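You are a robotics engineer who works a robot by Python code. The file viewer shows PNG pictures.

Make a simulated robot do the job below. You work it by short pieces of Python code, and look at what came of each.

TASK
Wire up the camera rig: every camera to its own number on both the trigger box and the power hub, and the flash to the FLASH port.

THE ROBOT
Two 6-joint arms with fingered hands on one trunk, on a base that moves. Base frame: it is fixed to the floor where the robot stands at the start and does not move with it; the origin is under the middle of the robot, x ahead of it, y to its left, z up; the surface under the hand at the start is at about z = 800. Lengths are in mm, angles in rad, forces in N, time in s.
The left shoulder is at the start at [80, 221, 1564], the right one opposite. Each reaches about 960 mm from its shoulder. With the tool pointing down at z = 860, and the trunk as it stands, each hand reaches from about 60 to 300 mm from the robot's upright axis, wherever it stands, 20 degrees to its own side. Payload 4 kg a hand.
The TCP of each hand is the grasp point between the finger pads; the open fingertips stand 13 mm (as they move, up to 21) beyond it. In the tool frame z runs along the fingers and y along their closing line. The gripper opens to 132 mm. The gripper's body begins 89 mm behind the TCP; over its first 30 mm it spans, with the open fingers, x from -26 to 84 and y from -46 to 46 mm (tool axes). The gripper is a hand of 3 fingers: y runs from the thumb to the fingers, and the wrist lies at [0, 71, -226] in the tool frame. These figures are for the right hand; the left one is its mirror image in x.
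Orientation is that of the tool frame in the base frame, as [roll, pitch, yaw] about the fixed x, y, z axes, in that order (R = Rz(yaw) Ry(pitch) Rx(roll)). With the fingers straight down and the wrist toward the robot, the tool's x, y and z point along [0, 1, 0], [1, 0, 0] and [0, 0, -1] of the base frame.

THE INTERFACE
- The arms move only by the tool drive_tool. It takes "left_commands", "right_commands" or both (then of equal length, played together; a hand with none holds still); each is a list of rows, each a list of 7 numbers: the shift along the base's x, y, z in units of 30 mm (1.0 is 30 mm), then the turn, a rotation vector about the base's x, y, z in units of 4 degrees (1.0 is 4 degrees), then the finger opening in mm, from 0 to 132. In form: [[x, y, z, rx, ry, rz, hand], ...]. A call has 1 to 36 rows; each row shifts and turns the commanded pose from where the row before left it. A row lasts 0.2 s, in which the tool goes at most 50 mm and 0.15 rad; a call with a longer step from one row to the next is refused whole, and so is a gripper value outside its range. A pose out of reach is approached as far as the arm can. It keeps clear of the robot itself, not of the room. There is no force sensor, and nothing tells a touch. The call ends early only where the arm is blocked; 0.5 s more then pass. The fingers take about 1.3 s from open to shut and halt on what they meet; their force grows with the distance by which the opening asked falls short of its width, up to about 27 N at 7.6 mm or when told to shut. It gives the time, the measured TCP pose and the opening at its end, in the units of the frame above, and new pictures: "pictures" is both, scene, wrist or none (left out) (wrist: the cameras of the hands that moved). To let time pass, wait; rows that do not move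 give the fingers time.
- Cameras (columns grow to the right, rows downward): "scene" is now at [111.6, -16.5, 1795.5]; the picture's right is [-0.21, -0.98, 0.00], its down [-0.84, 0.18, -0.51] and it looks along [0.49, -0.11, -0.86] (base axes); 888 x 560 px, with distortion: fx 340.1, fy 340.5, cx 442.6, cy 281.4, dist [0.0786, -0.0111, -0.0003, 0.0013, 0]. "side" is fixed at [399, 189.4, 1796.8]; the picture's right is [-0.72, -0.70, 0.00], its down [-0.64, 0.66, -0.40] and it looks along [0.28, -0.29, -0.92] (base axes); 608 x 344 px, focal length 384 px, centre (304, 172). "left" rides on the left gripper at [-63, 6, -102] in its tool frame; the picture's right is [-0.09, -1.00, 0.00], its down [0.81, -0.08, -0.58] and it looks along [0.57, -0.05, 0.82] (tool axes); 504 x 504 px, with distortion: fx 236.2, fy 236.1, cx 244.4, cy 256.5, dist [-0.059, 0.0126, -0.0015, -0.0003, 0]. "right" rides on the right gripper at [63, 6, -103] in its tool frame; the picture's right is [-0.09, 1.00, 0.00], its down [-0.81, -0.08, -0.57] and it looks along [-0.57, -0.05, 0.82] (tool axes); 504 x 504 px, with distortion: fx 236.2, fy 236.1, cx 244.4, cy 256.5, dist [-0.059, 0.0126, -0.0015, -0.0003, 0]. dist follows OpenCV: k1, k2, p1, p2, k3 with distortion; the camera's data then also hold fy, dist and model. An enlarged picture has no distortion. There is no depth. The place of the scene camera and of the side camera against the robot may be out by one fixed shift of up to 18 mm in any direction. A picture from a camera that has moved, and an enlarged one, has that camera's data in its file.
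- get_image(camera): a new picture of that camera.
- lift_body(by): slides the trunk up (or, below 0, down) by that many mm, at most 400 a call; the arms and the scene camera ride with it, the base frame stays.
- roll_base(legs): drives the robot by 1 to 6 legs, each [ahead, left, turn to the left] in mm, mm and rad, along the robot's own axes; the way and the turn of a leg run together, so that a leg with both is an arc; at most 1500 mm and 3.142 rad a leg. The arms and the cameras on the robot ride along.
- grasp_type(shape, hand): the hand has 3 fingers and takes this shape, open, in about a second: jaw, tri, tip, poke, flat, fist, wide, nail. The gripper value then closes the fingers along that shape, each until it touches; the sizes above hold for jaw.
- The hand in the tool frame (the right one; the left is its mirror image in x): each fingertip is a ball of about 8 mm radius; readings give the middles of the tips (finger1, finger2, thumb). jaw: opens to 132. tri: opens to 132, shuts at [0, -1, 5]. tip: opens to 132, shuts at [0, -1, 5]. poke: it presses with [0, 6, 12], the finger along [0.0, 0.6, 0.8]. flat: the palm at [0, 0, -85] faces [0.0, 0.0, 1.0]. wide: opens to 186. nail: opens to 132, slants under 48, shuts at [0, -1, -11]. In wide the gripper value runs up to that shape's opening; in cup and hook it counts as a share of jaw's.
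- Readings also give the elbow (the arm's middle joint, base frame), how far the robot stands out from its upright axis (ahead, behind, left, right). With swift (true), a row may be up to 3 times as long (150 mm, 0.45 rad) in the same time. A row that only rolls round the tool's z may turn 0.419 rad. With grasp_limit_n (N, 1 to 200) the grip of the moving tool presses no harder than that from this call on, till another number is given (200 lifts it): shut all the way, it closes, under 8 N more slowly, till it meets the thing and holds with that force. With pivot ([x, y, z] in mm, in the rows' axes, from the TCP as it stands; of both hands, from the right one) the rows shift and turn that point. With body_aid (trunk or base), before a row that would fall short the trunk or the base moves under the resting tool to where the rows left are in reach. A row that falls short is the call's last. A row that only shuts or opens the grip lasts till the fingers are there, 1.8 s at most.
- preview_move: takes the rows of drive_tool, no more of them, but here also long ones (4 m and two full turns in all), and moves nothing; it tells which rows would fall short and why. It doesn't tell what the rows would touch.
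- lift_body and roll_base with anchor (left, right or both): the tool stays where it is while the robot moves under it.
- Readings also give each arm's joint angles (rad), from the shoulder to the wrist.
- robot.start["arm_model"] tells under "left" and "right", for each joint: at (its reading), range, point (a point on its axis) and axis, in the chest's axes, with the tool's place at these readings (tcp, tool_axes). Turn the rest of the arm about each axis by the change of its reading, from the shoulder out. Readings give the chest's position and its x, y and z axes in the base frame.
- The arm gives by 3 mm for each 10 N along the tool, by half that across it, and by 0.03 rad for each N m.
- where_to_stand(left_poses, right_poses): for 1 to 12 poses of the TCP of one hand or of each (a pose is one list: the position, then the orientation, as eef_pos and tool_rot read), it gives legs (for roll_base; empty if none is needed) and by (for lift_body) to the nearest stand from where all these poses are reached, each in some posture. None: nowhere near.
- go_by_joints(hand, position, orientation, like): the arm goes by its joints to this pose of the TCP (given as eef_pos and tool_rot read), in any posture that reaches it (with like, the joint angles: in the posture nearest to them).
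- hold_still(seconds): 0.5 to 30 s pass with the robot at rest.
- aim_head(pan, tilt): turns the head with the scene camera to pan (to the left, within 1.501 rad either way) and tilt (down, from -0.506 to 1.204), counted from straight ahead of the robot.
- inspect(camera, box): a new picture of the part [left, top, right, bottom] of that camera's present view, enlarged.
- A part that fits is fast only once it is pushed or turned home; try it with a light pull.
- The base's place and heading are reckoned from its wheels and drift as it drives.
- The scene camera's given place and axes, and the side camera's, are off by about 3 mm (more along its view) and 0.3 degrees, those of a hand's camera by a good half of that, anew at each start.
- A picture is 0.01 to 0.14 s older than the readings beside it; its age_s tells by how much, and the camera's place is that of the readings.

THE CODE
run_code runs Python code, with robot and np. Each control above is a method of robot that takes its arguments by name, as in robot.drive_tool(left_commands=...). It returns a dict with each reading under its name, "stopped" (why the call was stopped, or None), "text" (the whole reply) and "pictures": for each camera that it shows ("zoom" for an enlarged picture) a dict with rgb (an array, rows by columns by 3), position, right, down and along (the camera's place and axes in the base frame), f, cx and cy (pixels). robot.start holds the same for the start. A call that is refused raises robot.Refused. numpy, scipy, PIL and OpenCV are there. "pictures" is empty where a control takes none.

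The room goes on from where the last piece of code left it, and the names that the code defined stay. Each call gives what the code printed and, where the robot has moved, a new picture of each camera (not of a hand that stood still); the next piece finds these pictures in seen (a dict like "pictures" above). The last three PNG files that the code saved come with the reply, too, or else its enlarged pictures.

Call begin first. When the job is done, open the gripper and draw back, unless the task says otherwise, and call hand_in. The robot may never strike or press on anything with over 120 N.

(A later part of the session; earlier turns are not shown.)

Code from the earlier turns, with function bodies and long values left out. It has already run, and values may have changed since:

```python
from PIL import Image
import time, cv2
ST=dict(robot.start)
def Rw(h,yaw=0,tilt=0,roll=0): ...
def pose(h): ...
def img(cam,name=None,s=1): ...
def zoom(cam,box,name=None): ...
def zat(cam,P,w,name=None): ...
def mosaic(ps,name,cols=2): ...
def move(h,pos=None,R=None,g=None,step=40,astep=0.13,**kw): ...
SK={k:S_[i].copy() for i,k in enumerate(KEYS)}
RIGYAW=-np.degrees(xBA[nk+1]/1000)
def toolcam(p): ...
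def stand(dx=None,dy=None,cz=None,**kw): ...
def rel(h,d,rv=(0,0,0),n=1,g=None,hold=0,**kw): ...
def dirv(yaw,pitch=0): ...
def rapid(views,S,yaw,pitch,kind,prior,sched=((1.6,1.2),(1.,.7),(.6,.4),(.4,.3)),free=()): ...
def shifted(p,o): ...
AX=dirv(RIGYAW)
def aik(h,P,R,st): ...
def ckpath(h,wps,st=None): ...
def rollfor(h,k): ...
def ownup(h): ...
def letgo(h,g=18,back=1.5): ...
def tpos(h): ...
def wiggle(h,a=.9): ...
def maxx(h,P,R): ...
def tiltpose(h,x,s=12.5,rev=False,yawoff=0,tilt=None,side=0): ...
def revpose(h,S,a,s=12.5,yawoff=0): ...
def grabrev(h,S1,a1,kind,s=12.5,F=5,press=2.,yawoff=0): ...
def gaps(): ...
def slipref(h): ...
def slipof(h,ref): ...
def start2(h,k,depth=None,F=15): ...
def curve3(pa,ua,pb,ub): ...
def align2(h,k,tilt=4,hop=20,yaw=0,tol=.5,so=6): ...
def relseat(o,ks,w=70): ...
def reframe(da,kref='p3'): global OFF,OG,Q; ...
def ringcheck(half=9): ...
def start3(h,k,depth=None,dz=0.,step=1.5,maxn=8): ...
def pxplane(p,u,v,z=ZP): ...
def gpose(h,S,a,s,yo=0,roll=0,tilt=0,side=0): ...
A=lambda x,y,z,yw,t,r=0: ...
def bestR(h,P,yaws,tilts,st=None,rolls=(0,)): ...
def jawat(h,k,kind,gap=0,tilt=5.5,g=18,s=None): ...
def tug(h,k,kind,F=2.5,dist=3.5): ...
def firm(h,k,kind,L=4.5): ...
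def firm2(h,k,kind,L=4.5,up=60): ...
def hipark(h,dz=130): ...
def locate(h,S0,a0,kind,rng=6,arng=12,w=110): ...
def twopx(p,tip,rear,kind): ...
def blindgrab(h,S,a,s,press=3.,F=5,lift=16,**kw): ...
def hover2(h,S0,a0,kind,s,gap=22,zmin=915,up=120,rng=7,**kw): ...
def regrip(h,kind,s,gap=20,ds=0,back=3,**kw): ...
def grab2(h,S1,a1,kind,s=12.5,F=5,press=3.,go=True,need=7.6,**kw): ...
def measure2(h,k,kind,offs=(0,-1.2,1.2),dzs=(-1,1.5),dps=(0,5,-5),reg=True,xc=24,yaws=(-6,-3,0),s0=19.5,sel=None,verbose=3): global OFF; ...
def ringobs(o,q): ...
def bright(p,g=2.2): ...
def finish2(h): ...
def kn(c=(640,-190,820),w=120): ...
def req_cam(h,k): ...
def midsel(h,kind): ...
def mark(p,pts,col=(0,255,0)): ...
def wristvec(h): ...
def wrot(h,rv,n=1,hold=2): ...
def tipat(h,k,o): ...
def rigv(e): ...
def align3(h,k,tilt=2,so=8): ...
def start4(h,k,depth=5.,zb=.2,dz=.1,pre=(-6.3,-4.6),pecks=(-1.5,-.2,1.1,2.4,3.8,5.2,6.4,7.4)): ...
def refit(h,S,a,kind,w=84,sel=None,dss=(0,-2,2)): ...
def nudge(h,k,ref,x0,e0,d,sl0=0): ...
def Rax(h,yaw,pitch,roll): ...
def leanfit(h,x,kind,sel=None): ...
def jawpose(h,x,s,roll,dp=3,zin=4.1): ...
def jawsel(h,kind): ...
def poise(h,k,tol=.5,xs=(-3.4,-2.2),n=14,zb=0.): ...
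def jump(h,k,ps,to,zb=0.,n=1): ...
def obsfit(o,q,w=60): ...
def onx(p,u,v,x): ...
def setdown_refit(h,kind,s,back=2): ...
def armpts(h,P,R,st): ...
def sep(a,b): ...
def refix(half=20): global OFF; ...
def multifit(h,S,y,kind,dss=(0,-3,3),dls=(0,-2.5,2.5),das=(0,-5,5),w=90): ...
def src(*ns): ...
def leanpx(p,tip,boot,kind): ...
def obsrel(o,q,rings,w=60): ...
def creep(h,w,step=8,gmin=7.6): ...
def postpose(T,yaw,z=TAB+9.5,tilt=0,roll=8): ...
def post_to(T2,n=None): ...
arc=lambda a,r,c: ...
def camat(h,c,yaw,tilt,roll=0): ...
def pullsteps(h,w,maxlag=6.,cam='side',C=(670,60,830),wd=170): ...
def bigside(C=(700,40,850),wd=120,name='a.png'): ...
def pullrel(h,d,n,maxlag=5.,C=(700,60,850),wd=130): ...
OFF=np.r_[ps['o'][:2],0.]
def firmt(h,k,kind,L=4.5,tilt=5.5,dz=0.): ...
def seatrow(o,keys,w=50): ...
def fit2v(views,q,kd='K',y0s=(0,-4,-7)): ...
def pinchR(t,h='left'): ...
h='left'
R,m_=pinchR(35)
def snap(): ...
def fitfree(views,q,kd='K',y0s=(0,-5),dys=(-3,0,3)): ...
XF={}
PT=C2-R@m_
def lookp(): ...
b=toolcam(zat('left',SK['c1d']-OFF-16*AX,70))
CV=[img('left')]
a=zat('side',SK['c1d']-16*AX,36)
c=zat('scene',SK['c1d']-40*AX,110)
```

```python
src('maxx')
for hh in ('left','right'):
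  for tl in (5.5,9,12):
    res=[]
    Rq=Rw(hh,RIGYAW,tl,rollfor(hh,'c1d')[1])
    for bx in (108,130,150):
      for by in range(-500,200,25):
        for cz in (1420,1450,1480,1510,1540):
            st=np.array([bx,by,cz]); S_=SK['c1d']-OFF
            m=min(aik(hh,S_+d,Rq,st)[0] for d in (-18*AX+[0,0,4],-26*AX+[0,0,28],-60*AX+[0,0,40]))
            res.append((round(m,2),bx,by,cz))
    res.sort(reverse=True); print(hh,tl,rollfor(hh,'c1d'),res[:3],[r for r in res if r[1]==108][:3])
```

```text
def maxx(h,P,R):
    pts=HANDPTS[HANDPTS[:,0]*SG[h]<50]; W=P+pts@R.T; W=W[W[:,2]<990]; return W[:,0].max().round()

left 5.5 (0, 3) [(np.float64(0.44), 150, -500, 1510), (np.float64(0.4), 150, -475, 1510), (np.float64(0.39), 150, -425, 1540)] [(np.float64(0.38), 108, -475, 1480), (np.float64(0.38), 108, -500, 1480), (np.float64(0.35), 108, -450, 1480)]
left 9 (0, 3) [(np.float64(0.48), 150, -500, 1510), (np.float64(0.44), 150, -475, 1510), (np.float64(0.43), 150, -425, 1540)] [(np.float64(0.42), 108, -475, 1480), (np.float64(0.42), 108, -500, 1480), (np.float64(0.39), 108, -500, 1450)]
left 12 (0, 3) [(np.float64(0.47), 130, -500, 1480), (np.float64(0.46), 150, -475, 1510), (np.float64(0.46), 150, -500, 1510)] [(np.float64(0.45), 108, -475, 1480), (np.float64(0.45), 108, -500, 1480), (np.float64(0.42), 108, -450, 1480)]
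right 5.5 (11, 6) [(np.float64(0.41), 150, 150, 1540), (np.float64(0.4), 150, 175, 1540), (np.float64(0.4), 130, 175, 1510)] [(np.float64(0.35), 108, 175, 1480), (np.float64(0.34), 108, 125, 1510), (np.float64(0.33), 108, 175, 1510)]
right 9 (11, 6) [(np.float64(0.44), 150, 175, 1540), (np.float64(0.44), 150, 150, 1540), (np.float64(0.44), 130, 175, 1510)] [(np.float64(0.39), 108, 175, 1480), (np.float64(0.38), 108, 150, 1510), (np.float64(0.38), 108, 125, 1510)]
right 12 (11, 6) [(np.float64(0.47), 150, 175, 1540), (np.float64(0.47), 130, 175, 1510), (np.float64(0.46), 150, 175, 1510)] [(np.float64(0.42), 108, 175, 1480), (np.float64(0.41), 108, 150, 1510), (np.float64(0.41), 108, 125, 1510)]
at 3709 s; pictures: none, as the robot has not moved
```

```python
Rq=Rw(h,RIGYAW,7,3); S_=SK['c1d']-OFF
for by in (-250,-300,-350,-400):
    for cz in (1450,1480):
        st=np.array([108,by,cz]); print(by,cz,round(min(aik(h,S_+d,Rq,st)[0] for d in (-18*AX+[0,0,4],-26*AX+[0,0,28],-60*AX+[0,0,40])),2), round(min(aik(h,PT-t*R[:,2],R,st)[0] for t in (0,80,170)),2))
move(h,[620,-60,1030],Rw(h,-8,30,3))
stand(None,None,1480)
stand(108,-330,1480)
print(pose('left')[0],pose('right')[0])
```

```text
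-250 1450 0.1 0.19
-250 1480 0.16 0.18
-300 1450 0.14 0.15
-300 1480 0.2 0.14
-350 1450 0.19 0.13
-350 1480 0.25 0.12
-400 1450 0.24 0.13
-400 1480 0.3 0.12
base [ 108.22 -175.      0.03] chest [ 109.51 -177.66 1481.3 ]
BASE STOPPED stopped in leg 1: the robot was blocked (the scanner: something stands in the base's way); the commanded pose is now the measured one
base [ 105.6  -268.04    0.02] chest [ 107.13 -270.85 1480.2 ]
[ 621.04 -152.7  1091.  ] [ 621.48 -691.01 1110.6 ]
at 3716 s; pictures: scene, right, left, side
```

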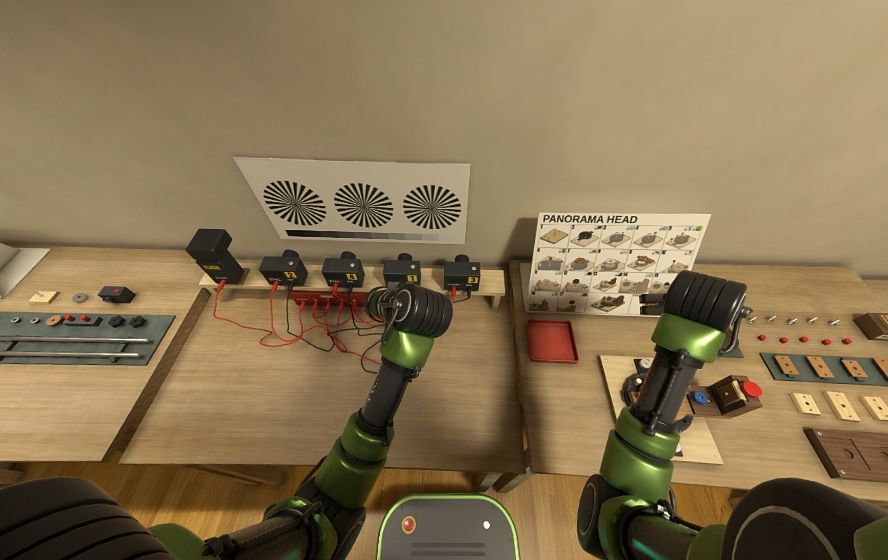

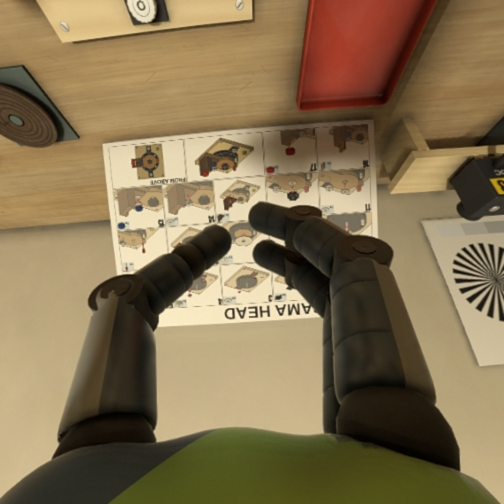

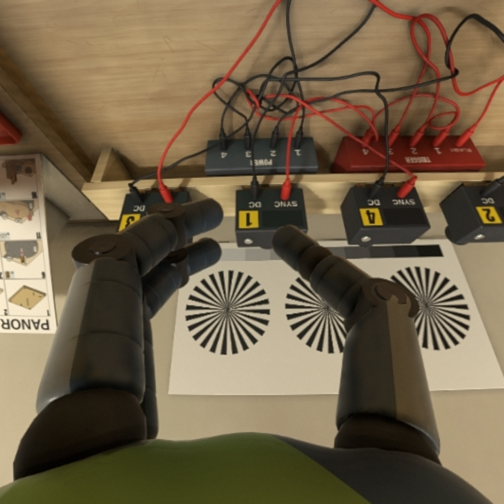

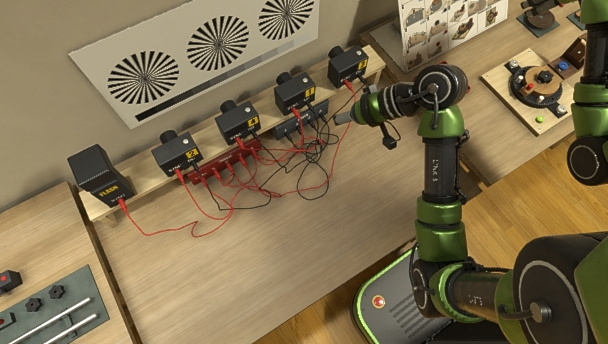

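```python
VV={q:[] for q in ('c1d','c1s')}
for c,yw,tl in [((690,-70,1075),-35,12),((670,-150,1075),-5,14),((690,-230,1075),25,14)]:
    Pq,Rq=camat(h,c,yw,tl); print(Pq,ckpath(h,[(Pq,Rq)])[0],maxx(h,Pq,Rq))
```

```text
[ 762.49 -111.07  987.69] 0.21 785.0
[ 756.3  -149.59  990.63] 0.16 760.0
[ 764.53 -186.5   990.63] -0.03 768.0
at 3716 s; pictures: none, as the robot has not moved
```

```python
def snap():
    for q in VV: VV[q].append(zat('left',SK[q]-OFF-16*AX,50))
for c,yw,tl in [((645,-60,1070),-28,32),((630,-140,1070),-5,34),((640,-215,1070),15,34)]:
    Pq,Rq=camat(h,c,yw,tl); m=ckpath(h,[(Pq,Rq)])[0]; print(Pq,m)
    if m>.05: move(h,Pq,Rq,g=18); rel(h,[0,0,0],hold=3); snap()
ims=[]
for q in VV:
    XF[q],im=fitfree(VV[q],q,'K' if q[-1]=='d' else 'R',y0s=(0,)); ims+=im
mosaic(ims,'m.png',len(VV['c1d']))
```

```text
[ 743.9  -103.61 1016.32] 0.23
[ 739.88 -141.65 1020.11] 0.41
[ 743.82 -178.97 1020.11] 0.14
c1d x -3.3 lat 1.4 z -1.0 yaw -1.0 pitch 4.2 sc 2.15
c1s x -1.1 lat 1.6 z -0.4 yaw -0.1 pitch -0.1 sc 2.73
at 3723 s; pictures: scene, left, side, m.png
```

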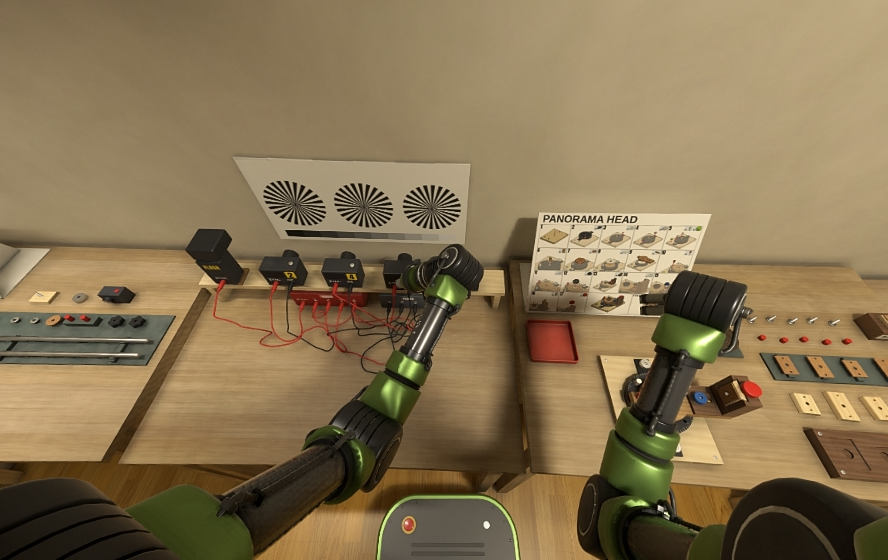

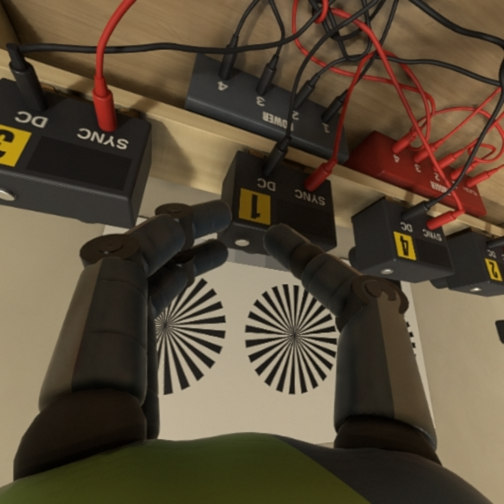

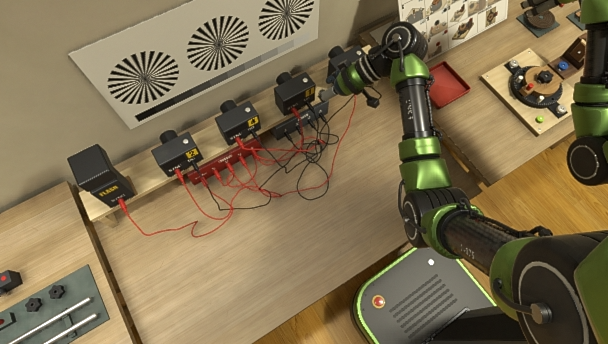

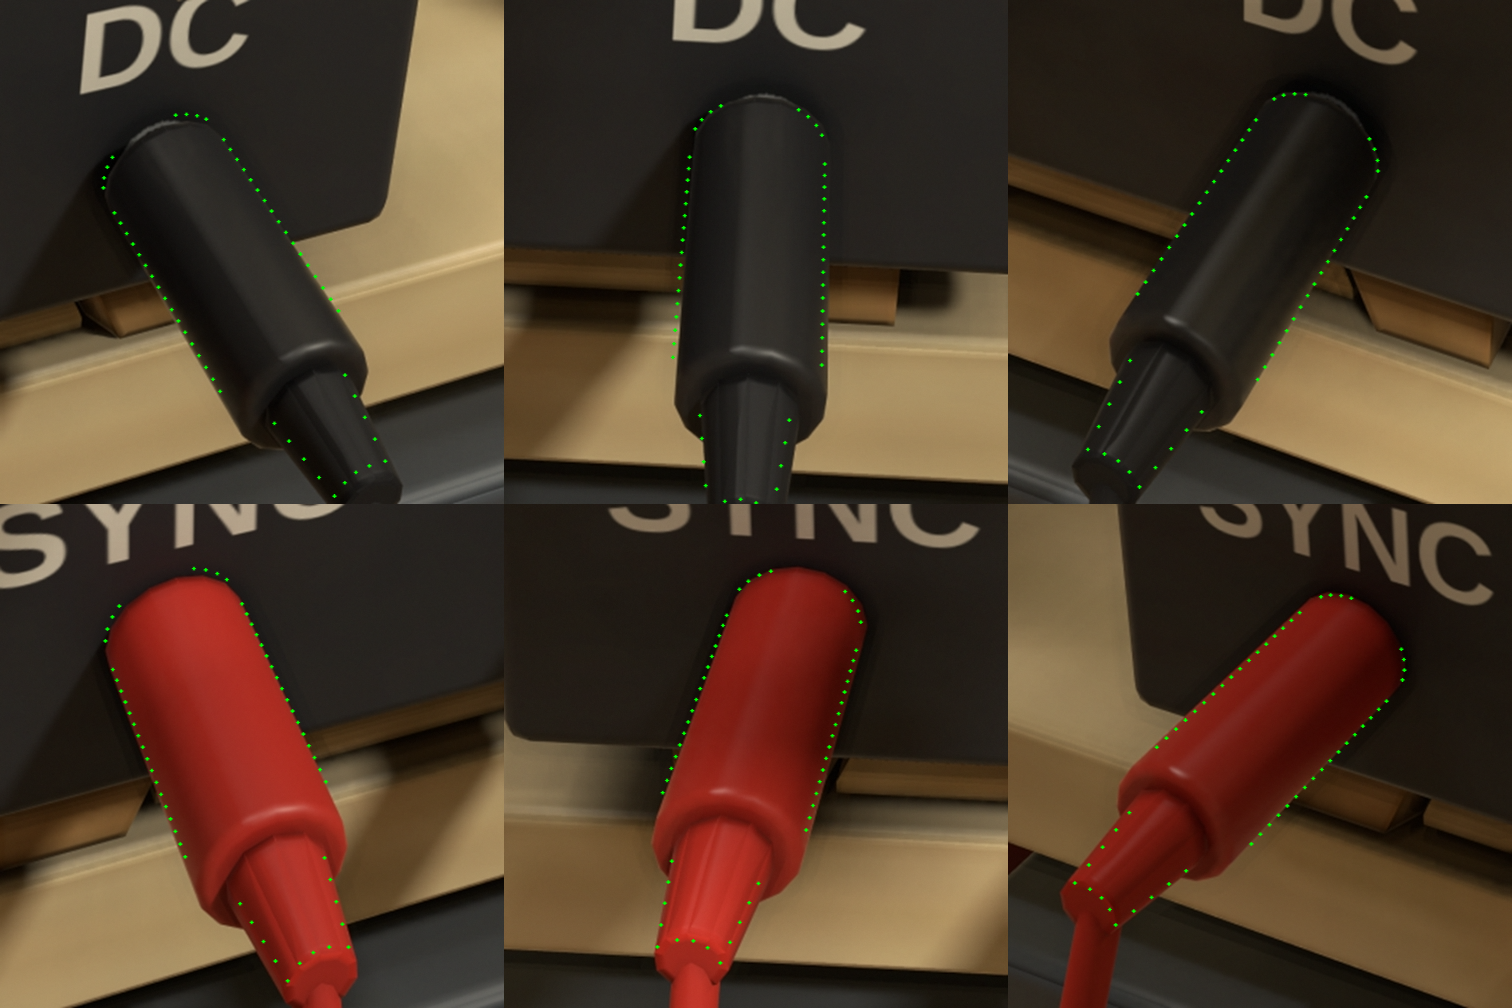

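```python
OFF=OFF+np.array([1.1,-1.5,0]); print(OFF)
k='c1d'; kind='K'
Rq=Rw(h,RIGYAW,6.5,3); Pq=SK[k]-(1.6+22.3)*AX+[0,0,.3-1.8]-Rq@[0,-.5,4.4]-OFF
wps=[(Pq+[-50,0,70],Rw(h,RIGYAW,14,3)),(Pq+[-30,0,36],Rq),(Pq+[-3,0,24],Rq),(Pq,Rq)]
print(Pq,ckpath(h,wps),maxx(h,Pq,Rq))
move(h,*wps[0],g=18); move(h,*wps[1],step=20); move(h,*wps[2],step=12); rel(h,[0,0,0],hold=2)
print(tpos(h)-wps[2][0])
mosaic([img(h),ownup(h),zat('side',SK[k]-16*AX,70)],'m.png',3)
```

```text
[ 4.17 -5.96  0.  ]
[ 768.09 -149.27  929.78] (0.14, array([-0.32,  0.6 ,  0.  ,  0.96, -0.75, -1.69, -1.27])) 785.0
[ 0.76 -0.14 -0.34]
at 3727 s; pictures: scene, left, side, m.png
```

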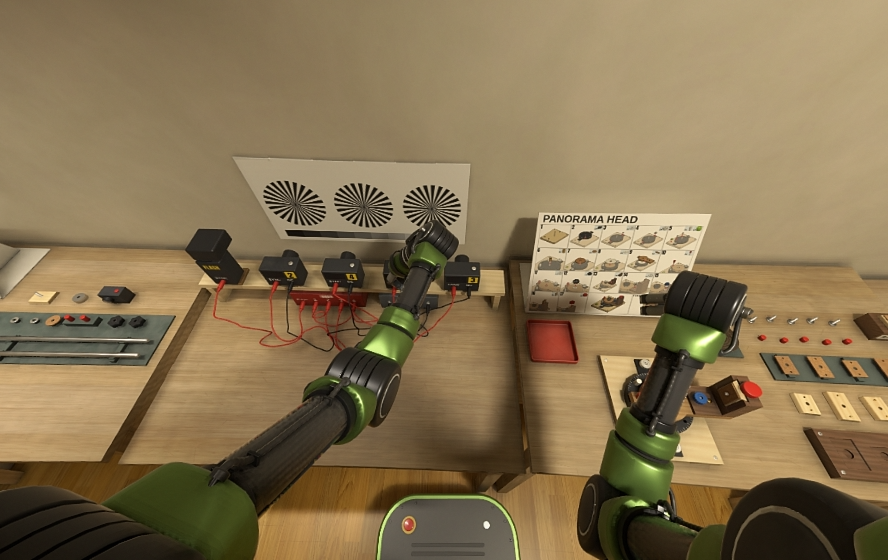

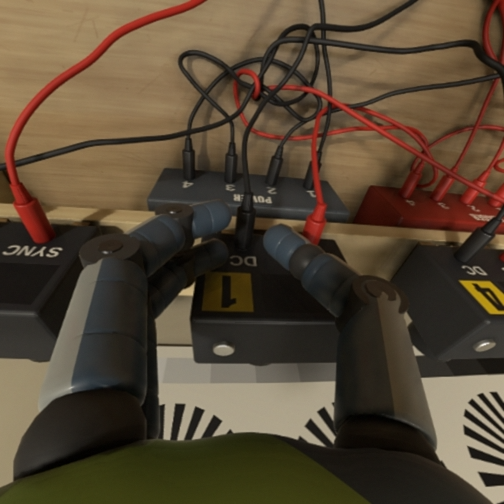

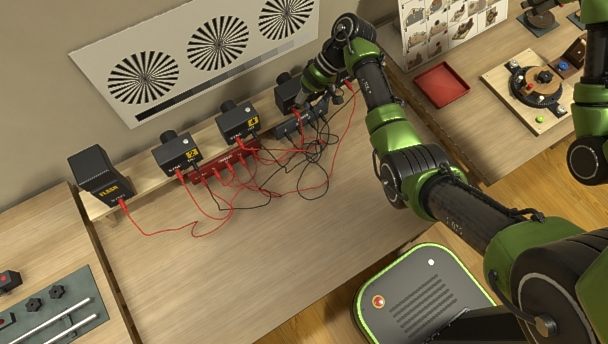

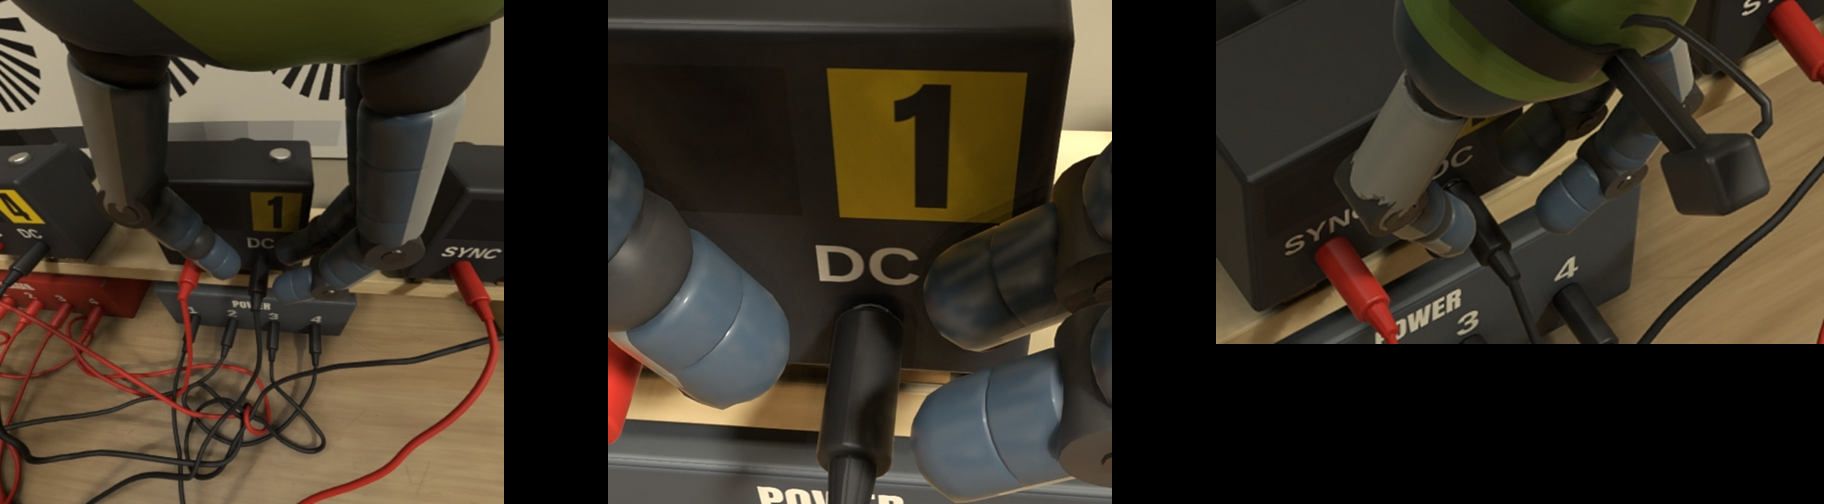

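```python
for i in range(5):
    d=Pq-tpos(h)
    if i>0 and np.linalg.norm(d)<.9: break
    rel(h,d,n=4 if i==0 else 1,hold=3)
print(tpos(h)-Pq)
z=zoom(h,[194,175,324,305]); 
x=XF['c1d'].copy(); x[:3]+=np.array([1.1,-1.5,0])
xx,qq,im=rapid([(shifted(z,OFF),[('body',1,-1.5,-22),('body',-1,-1.5,-22),('front',[-46,-35,-20,0,20,35,46])])],x[:3],x[3],x[4],'K',[1,2,.5,2,1])
C=xx[:3]-22.3*dirv(xx[3],xx[4])-OFF; print('plug grip point in tool',z['tR'].T@(C-z['tp']),xx-x)
mosaic([toolcam({**z,'rgb':im[0]}),zat('side',SK[k]-16*AX,70)],'m.png',2)
```

```text
[-0.17  0.05 -0.53]
plug grip point in tool [-2.18 -0.5   4.34] [-1.88 -0.06  0.42  0.27 -0.07]
at 3730 s; pictures: scene, left, side, m.png
```

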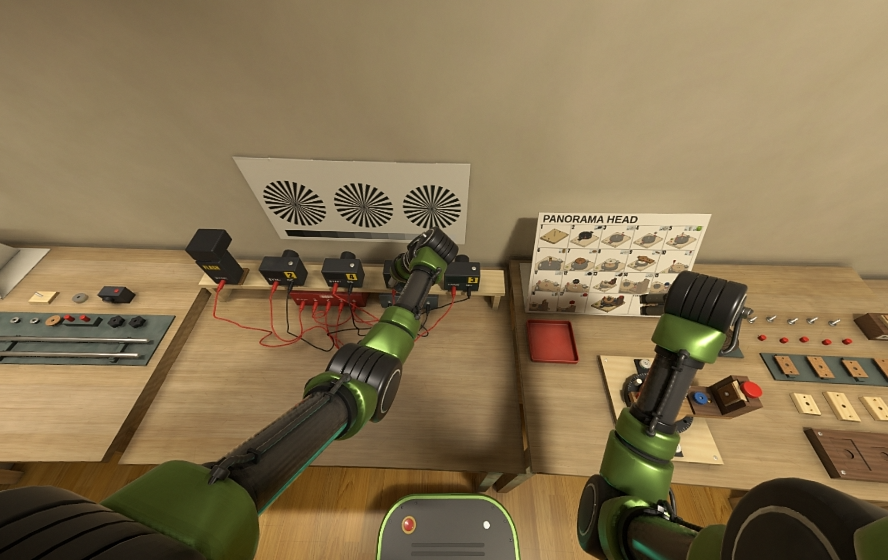

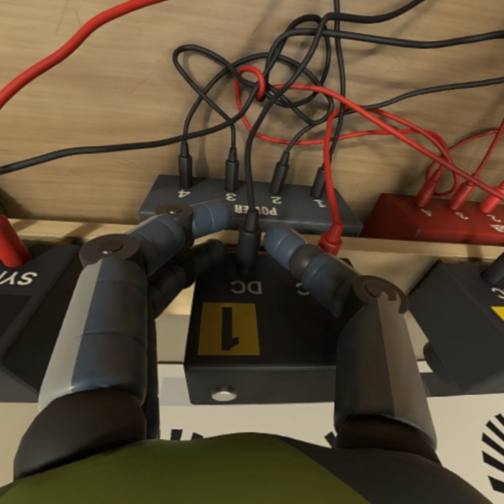

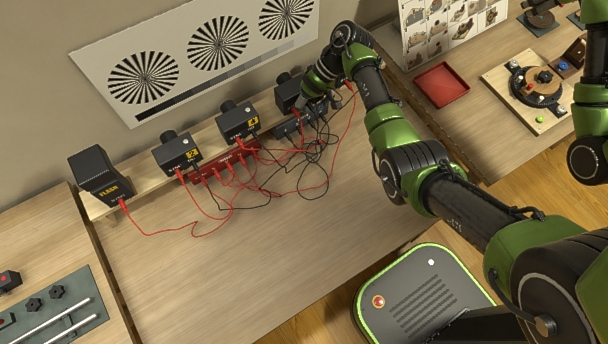

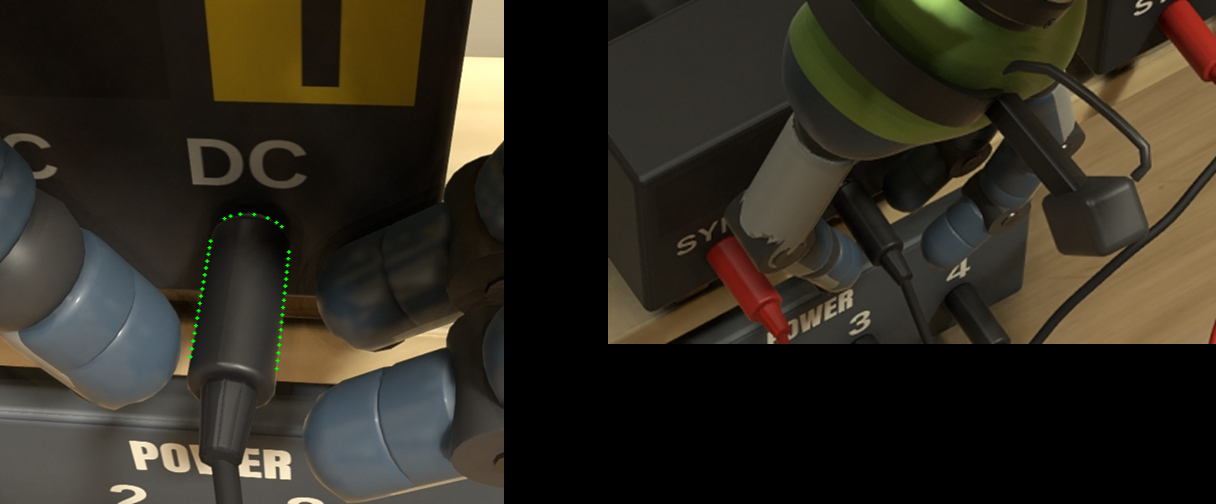

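```python
rel(h,-2.2*AX,hold=3)
rel(h,[0,0,0],g=0,grasp_limit_n=18,hold=2); a=ownup(h); x0=tpos(h); print(ST['left_finger_gap'],ST['left_fingertips'])
L=5.5
rel(h,1.*AX+[0,0,1.8],n=2,hold=1); rel(h,(L-1)*AX+[0,0,.15*L],n=4,hold=2); wiggle(h); print('moved',tpos(h)-x0); b=ownup(h)
mosaic([a,b,zat('side',SK[k]-16*AX,45)],'m.png',3)
```

```text
7.0 [[-11.4, 6.8, 5.0], [12.1, 10.1, 4.1], [0.0, -12.7, 2.9]]
moved [ 2.45 -0.32  1.47]
at 3737 s; pictures: scene, left, side, m.png
```

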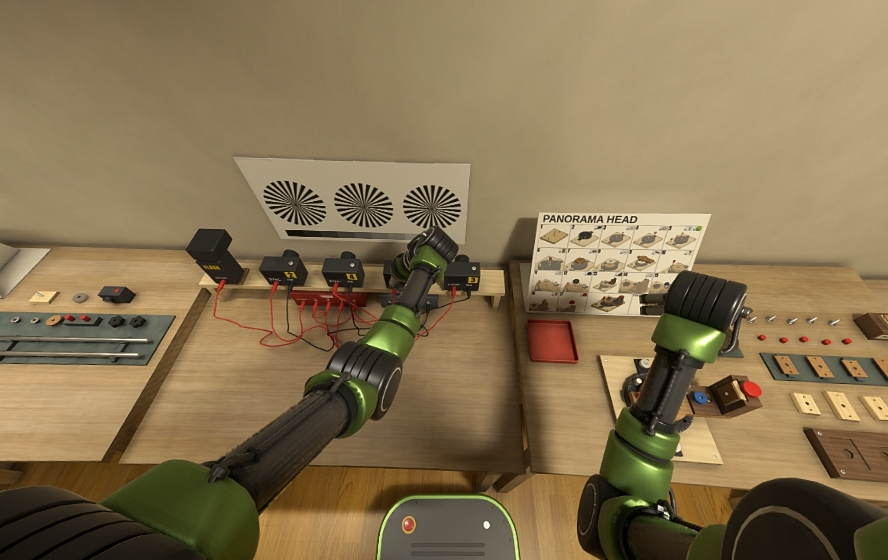

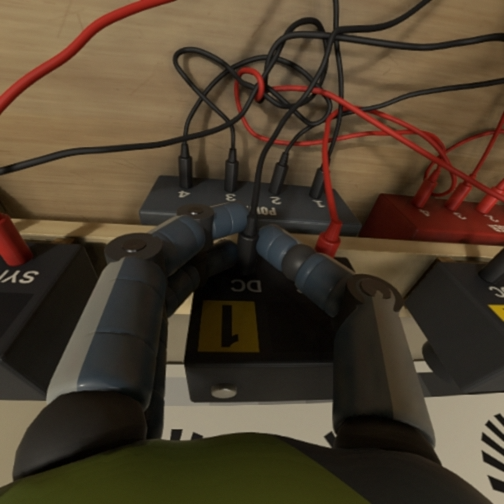

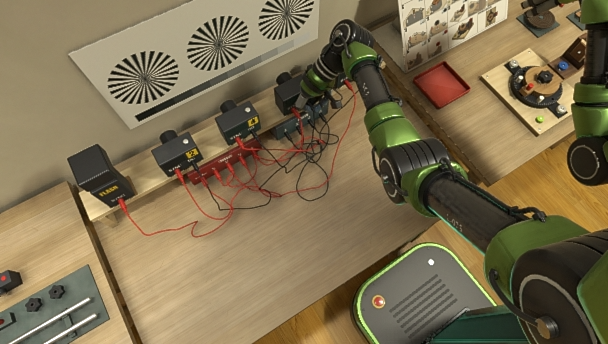

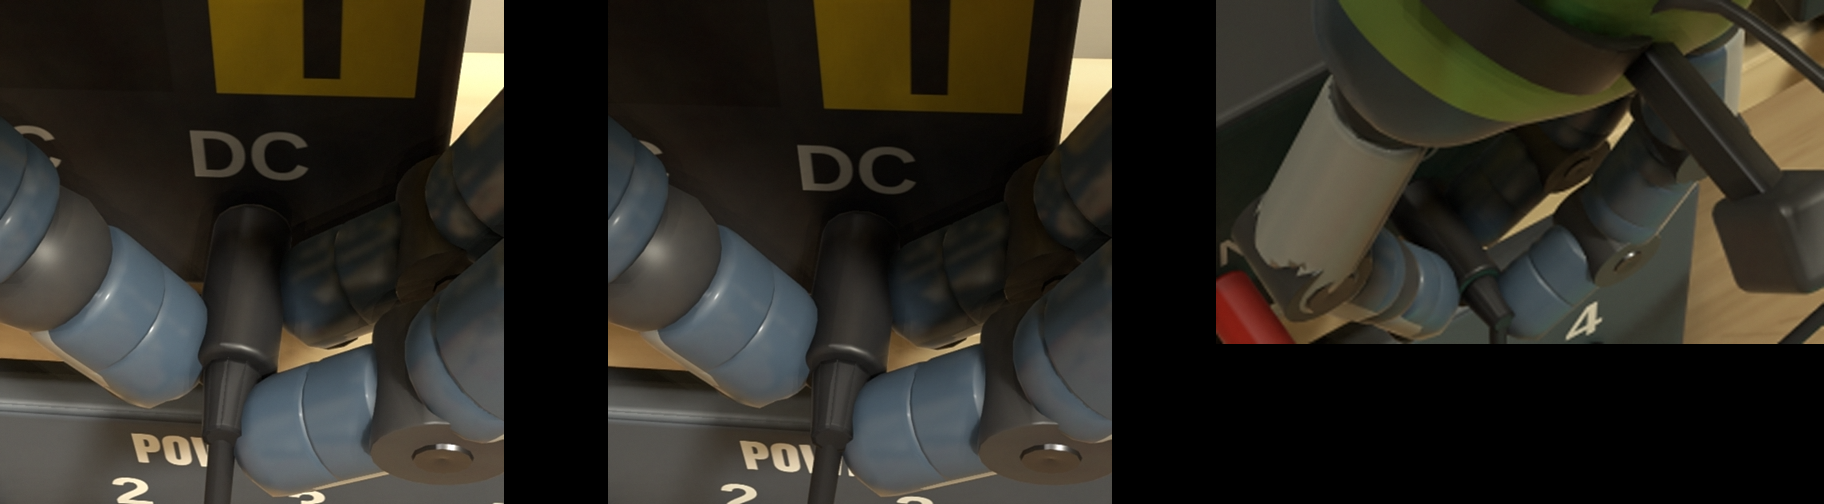

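```python
rel(h,-(L-2.45-.3)*AX-[0,0,.15*L],n=2,hold=1)
rel(h,[0,0,0],g=0,grasp_limit_n=2.5,hold=3); x1=tpos(h); c0=ownup(h); rel(h,-3.5*AX,n=3,hold=3); c=ownup(h); print('pull moved',tpos(h)-x1,'gap',ST[h+'_finger_gap']); letgo(h,back=0)
move(h,Pq+[-50,0,70],Rw(h,RIGYAW,14,3))
VV={q:[] for q in ('c1d','c1s')}
for cc,yw,tl in [((645,-60,1070),-28,32),((630,-140,1070),-5,34),((640,-215,1070),15,34)]:
    Pq_,Rq_=camat(h,cc,yw,tl); move(h,Pq_,Rq_,g=18); rel(h,[0,0,0],hold=3); snap()
ims=[]
for q in VV:
    XF[q],im=fitfree(VV[q],q,'K' if q[-1]=='d' else 'R',y0s=(0,)); ims+=im
mosaic([toolcam(v) for v in VV['c1d']]+[c0,c,zat('side',SK[k]-16*AX,36)['rgb'][:,50:554]],'m.png',3)
```

```text
pull moved [-2.12  0.03  1.27] gap 5.8
c1d x -2.0 lat -0.7 z -0.3 yaw -0.8 pitch -1.1 sc 2.49
c1s x -0.9 lat -0.7 z -0.2 yaw -0.5 pitch 0.8 sc 3.01
at 3753 s; pictures: scene, left, side, m.png
```

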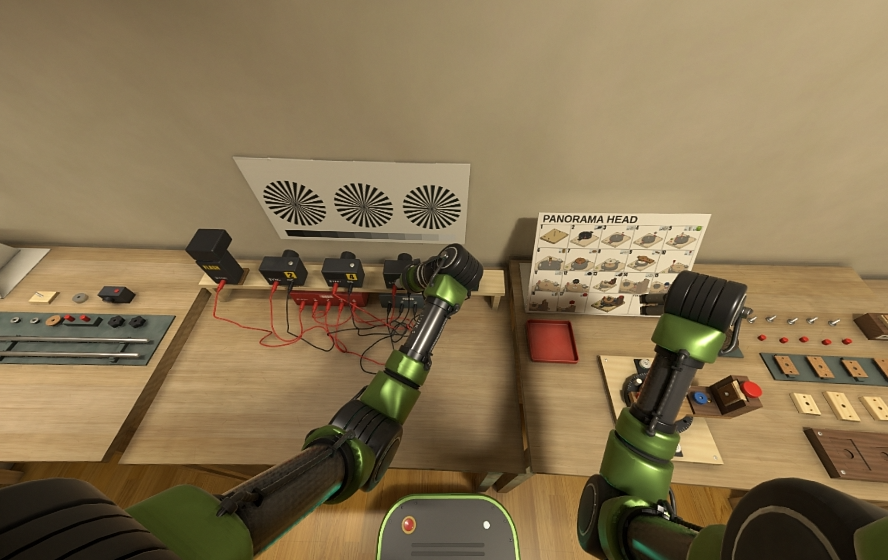

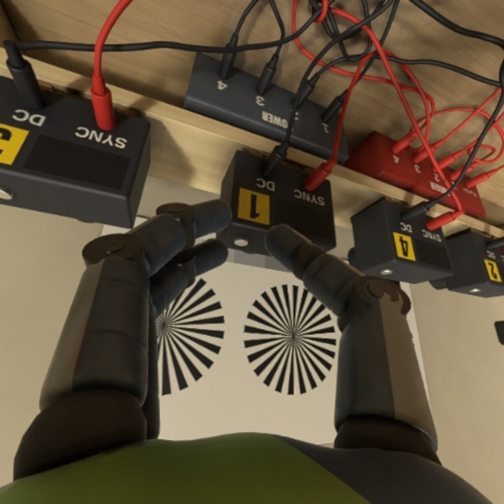

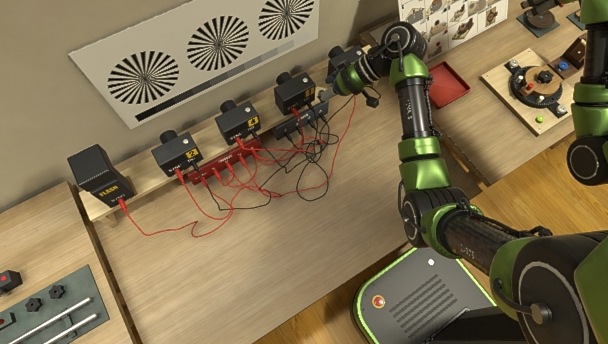

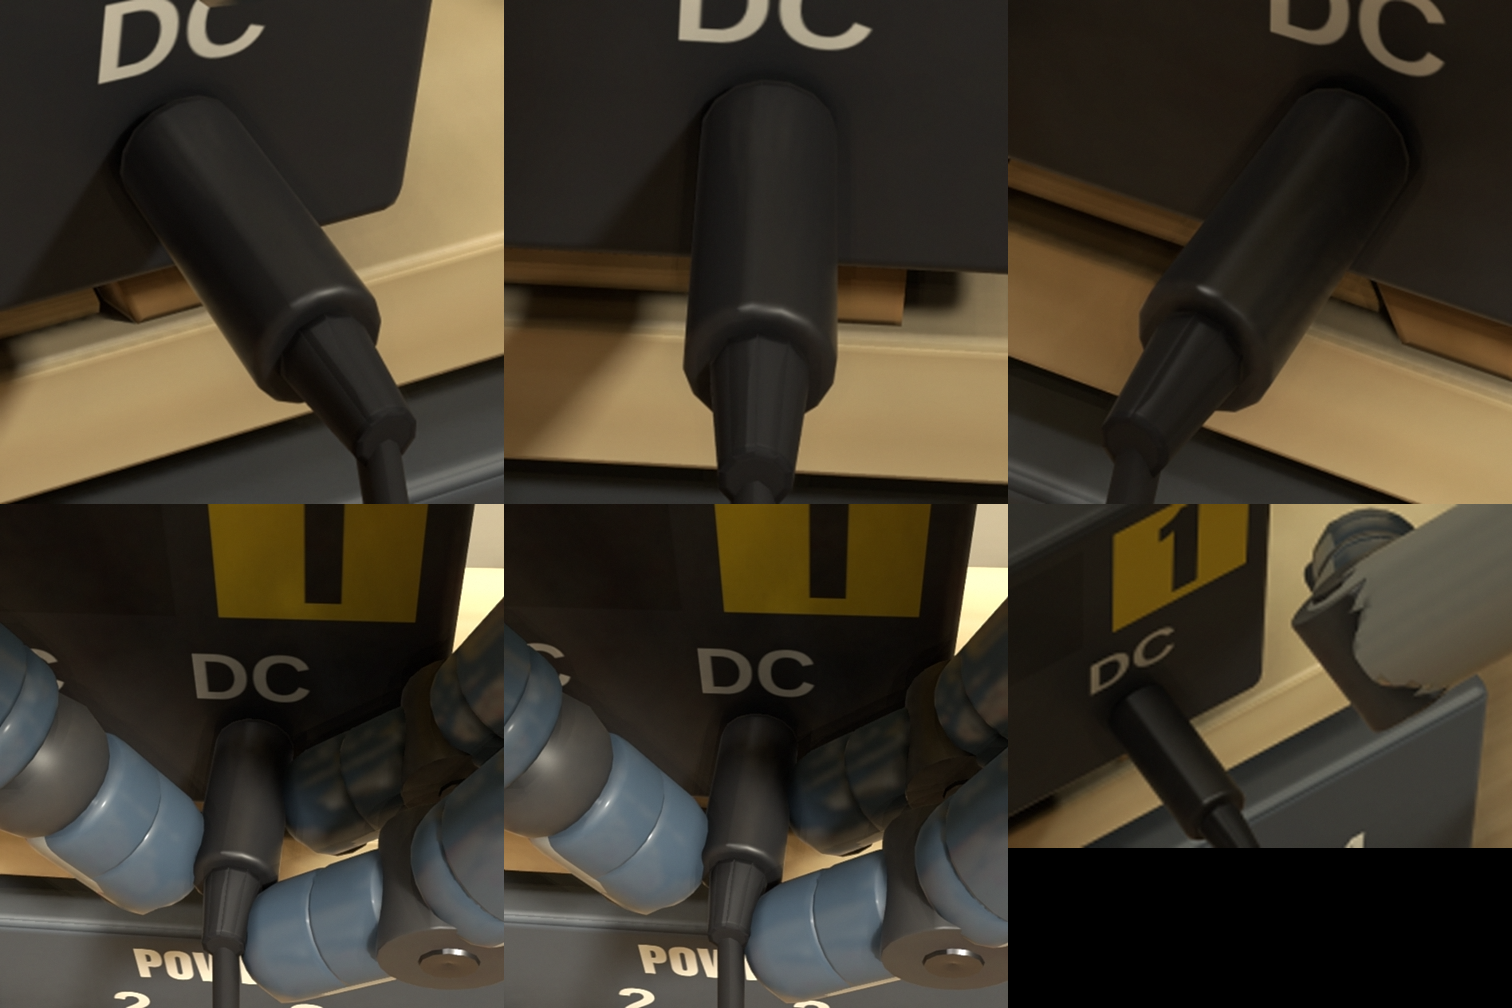

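```python
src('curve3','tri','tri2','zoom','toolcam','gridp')
move(h,[650,-130,1040],Rw(h,-8,30,3))
stand(108,-185,1420)
CW=[]
for cc,yw,tl in [((600,-20,1000),-40,30),((560,-130,1000),-5,34),((600,-250,1000),25,34)]:
    Pq_,Rq_=camat(h,cc,yw,tl); m=ckpath(h,[(Pq_,Rq_)])[0]; print(Pq_,m)
```

```text
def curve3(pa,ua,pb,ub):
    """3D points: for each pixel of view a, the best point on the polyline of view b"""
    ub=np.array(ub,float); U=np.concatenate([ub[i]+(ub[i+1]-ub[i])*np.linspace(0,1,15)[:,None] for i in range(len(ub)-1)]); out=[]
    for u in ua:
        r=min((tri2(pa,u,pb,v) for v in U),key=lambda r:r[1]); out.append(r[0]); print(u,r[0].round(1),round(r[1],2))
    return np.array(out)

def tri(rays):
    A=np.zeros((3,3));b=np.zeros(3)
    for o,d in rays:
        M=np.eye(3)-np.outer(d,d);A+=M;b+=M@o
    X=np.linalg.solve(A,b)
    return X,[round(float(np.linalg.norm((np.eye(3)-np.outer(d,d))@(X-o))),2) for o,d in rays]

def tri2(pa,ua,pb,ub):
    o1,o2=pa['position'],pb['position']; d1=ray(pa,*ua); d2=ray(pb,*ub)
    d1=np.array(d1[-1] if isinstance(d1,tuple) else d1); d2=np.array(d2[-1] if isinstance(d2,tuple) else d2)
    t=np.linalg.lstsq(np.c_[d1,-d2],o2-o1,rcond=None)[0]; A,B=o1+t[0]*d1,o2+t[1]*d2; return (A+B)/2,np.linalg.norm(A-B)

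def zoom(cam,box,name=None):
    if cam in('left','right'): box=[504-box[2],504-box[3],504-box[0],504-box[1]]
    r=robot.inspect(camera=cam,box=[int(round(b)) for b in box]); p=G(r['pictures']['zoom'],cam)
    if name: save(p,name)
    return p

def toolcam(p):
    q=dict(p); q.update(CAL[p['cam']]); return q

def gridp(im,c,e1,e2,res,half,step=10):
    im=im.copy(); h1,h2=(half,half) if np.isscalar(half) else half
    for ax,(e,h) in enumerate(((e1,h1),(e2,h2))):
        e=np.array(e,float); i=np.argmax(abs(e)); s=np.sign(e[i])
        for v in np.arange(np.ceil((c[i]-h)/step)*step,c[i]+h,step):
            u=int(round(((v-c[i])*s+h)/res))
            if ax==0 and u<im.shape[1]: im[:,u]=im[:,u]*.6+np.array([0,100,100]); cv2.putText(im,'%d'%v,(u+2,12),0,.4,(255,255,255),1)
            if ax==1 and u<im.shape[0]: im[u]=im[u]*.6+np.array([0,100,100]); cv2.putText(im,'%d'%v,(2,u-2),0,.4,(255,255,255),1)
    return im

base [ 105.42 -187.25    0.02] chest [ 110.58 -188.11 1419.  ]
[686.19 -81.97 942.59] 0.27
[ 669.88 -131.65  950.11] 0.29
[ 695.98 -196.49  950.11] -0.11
at 3758 s; pictures: scene, right, left, side
```

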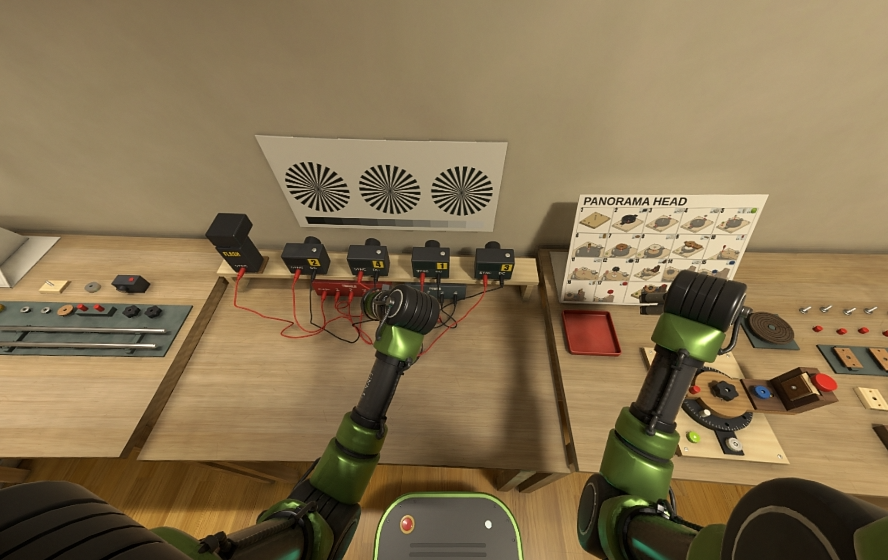

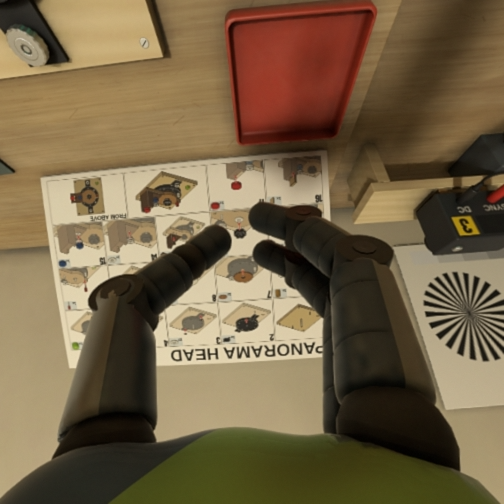

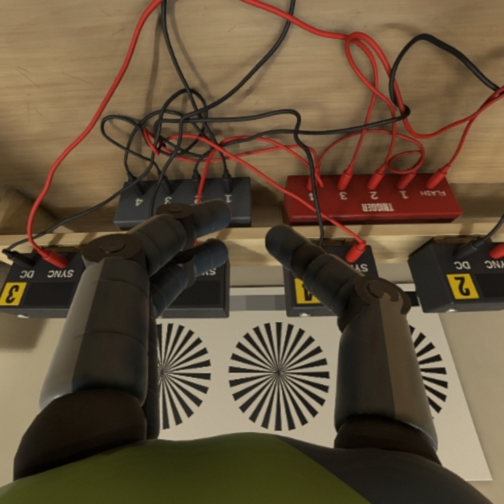

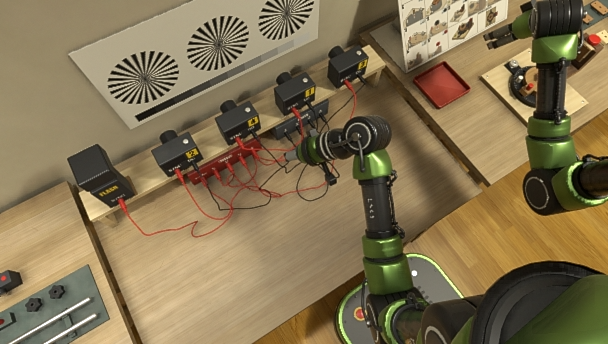

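```python
CW=[]; VV={q:[] for q in ('p1','p2','p3')}
for cc,yw,tl in [((600,10,1030),-42,30),((560,-130,1020),-3,34),((570,-210,1020),10,34)]:
    Pq_,Rq_=camat(h,cc,yw,tl); m=ckpath(h,[(Pq_,Rq_)])[0]; print(Pq_,m)
    if m>.03:
        move(h,Pq_,Rq_,g=70); rel(h,[0,0,0],hold=3); CW.append(zat(h,np.array([735,-125,860.]),170)); snap()
def gridpx(p,s=1.3):
    im=np.array(Image.fromarray(p['rgb']).resize((int(504*s),)*2,Image.LANCZOS))
    for v in range(0,504,50):
        u=int(v*s); im[:,u]=im[:,u]*.7+np.array([0,70,70]); im[u]=im[u]*.7+np.array([0,70,70]); cv2.putText(im,str(v),(u+2,12),0,.4,(255,255,255),1); cv2.putText(im,str(v),(2,u-2),0,.4,(255,255,255),1)
    return im
mosaic([gridpx(p) for p in CW],'m.png',3)
```

```text
[683.97 -54.94 972.59] 0.27
[ 669.87 -127.82  970.11] 0.23
[ 676.56 -183.16  970.11] 0.01
at 3764 s; pictures: scene, left, side, m.png
```

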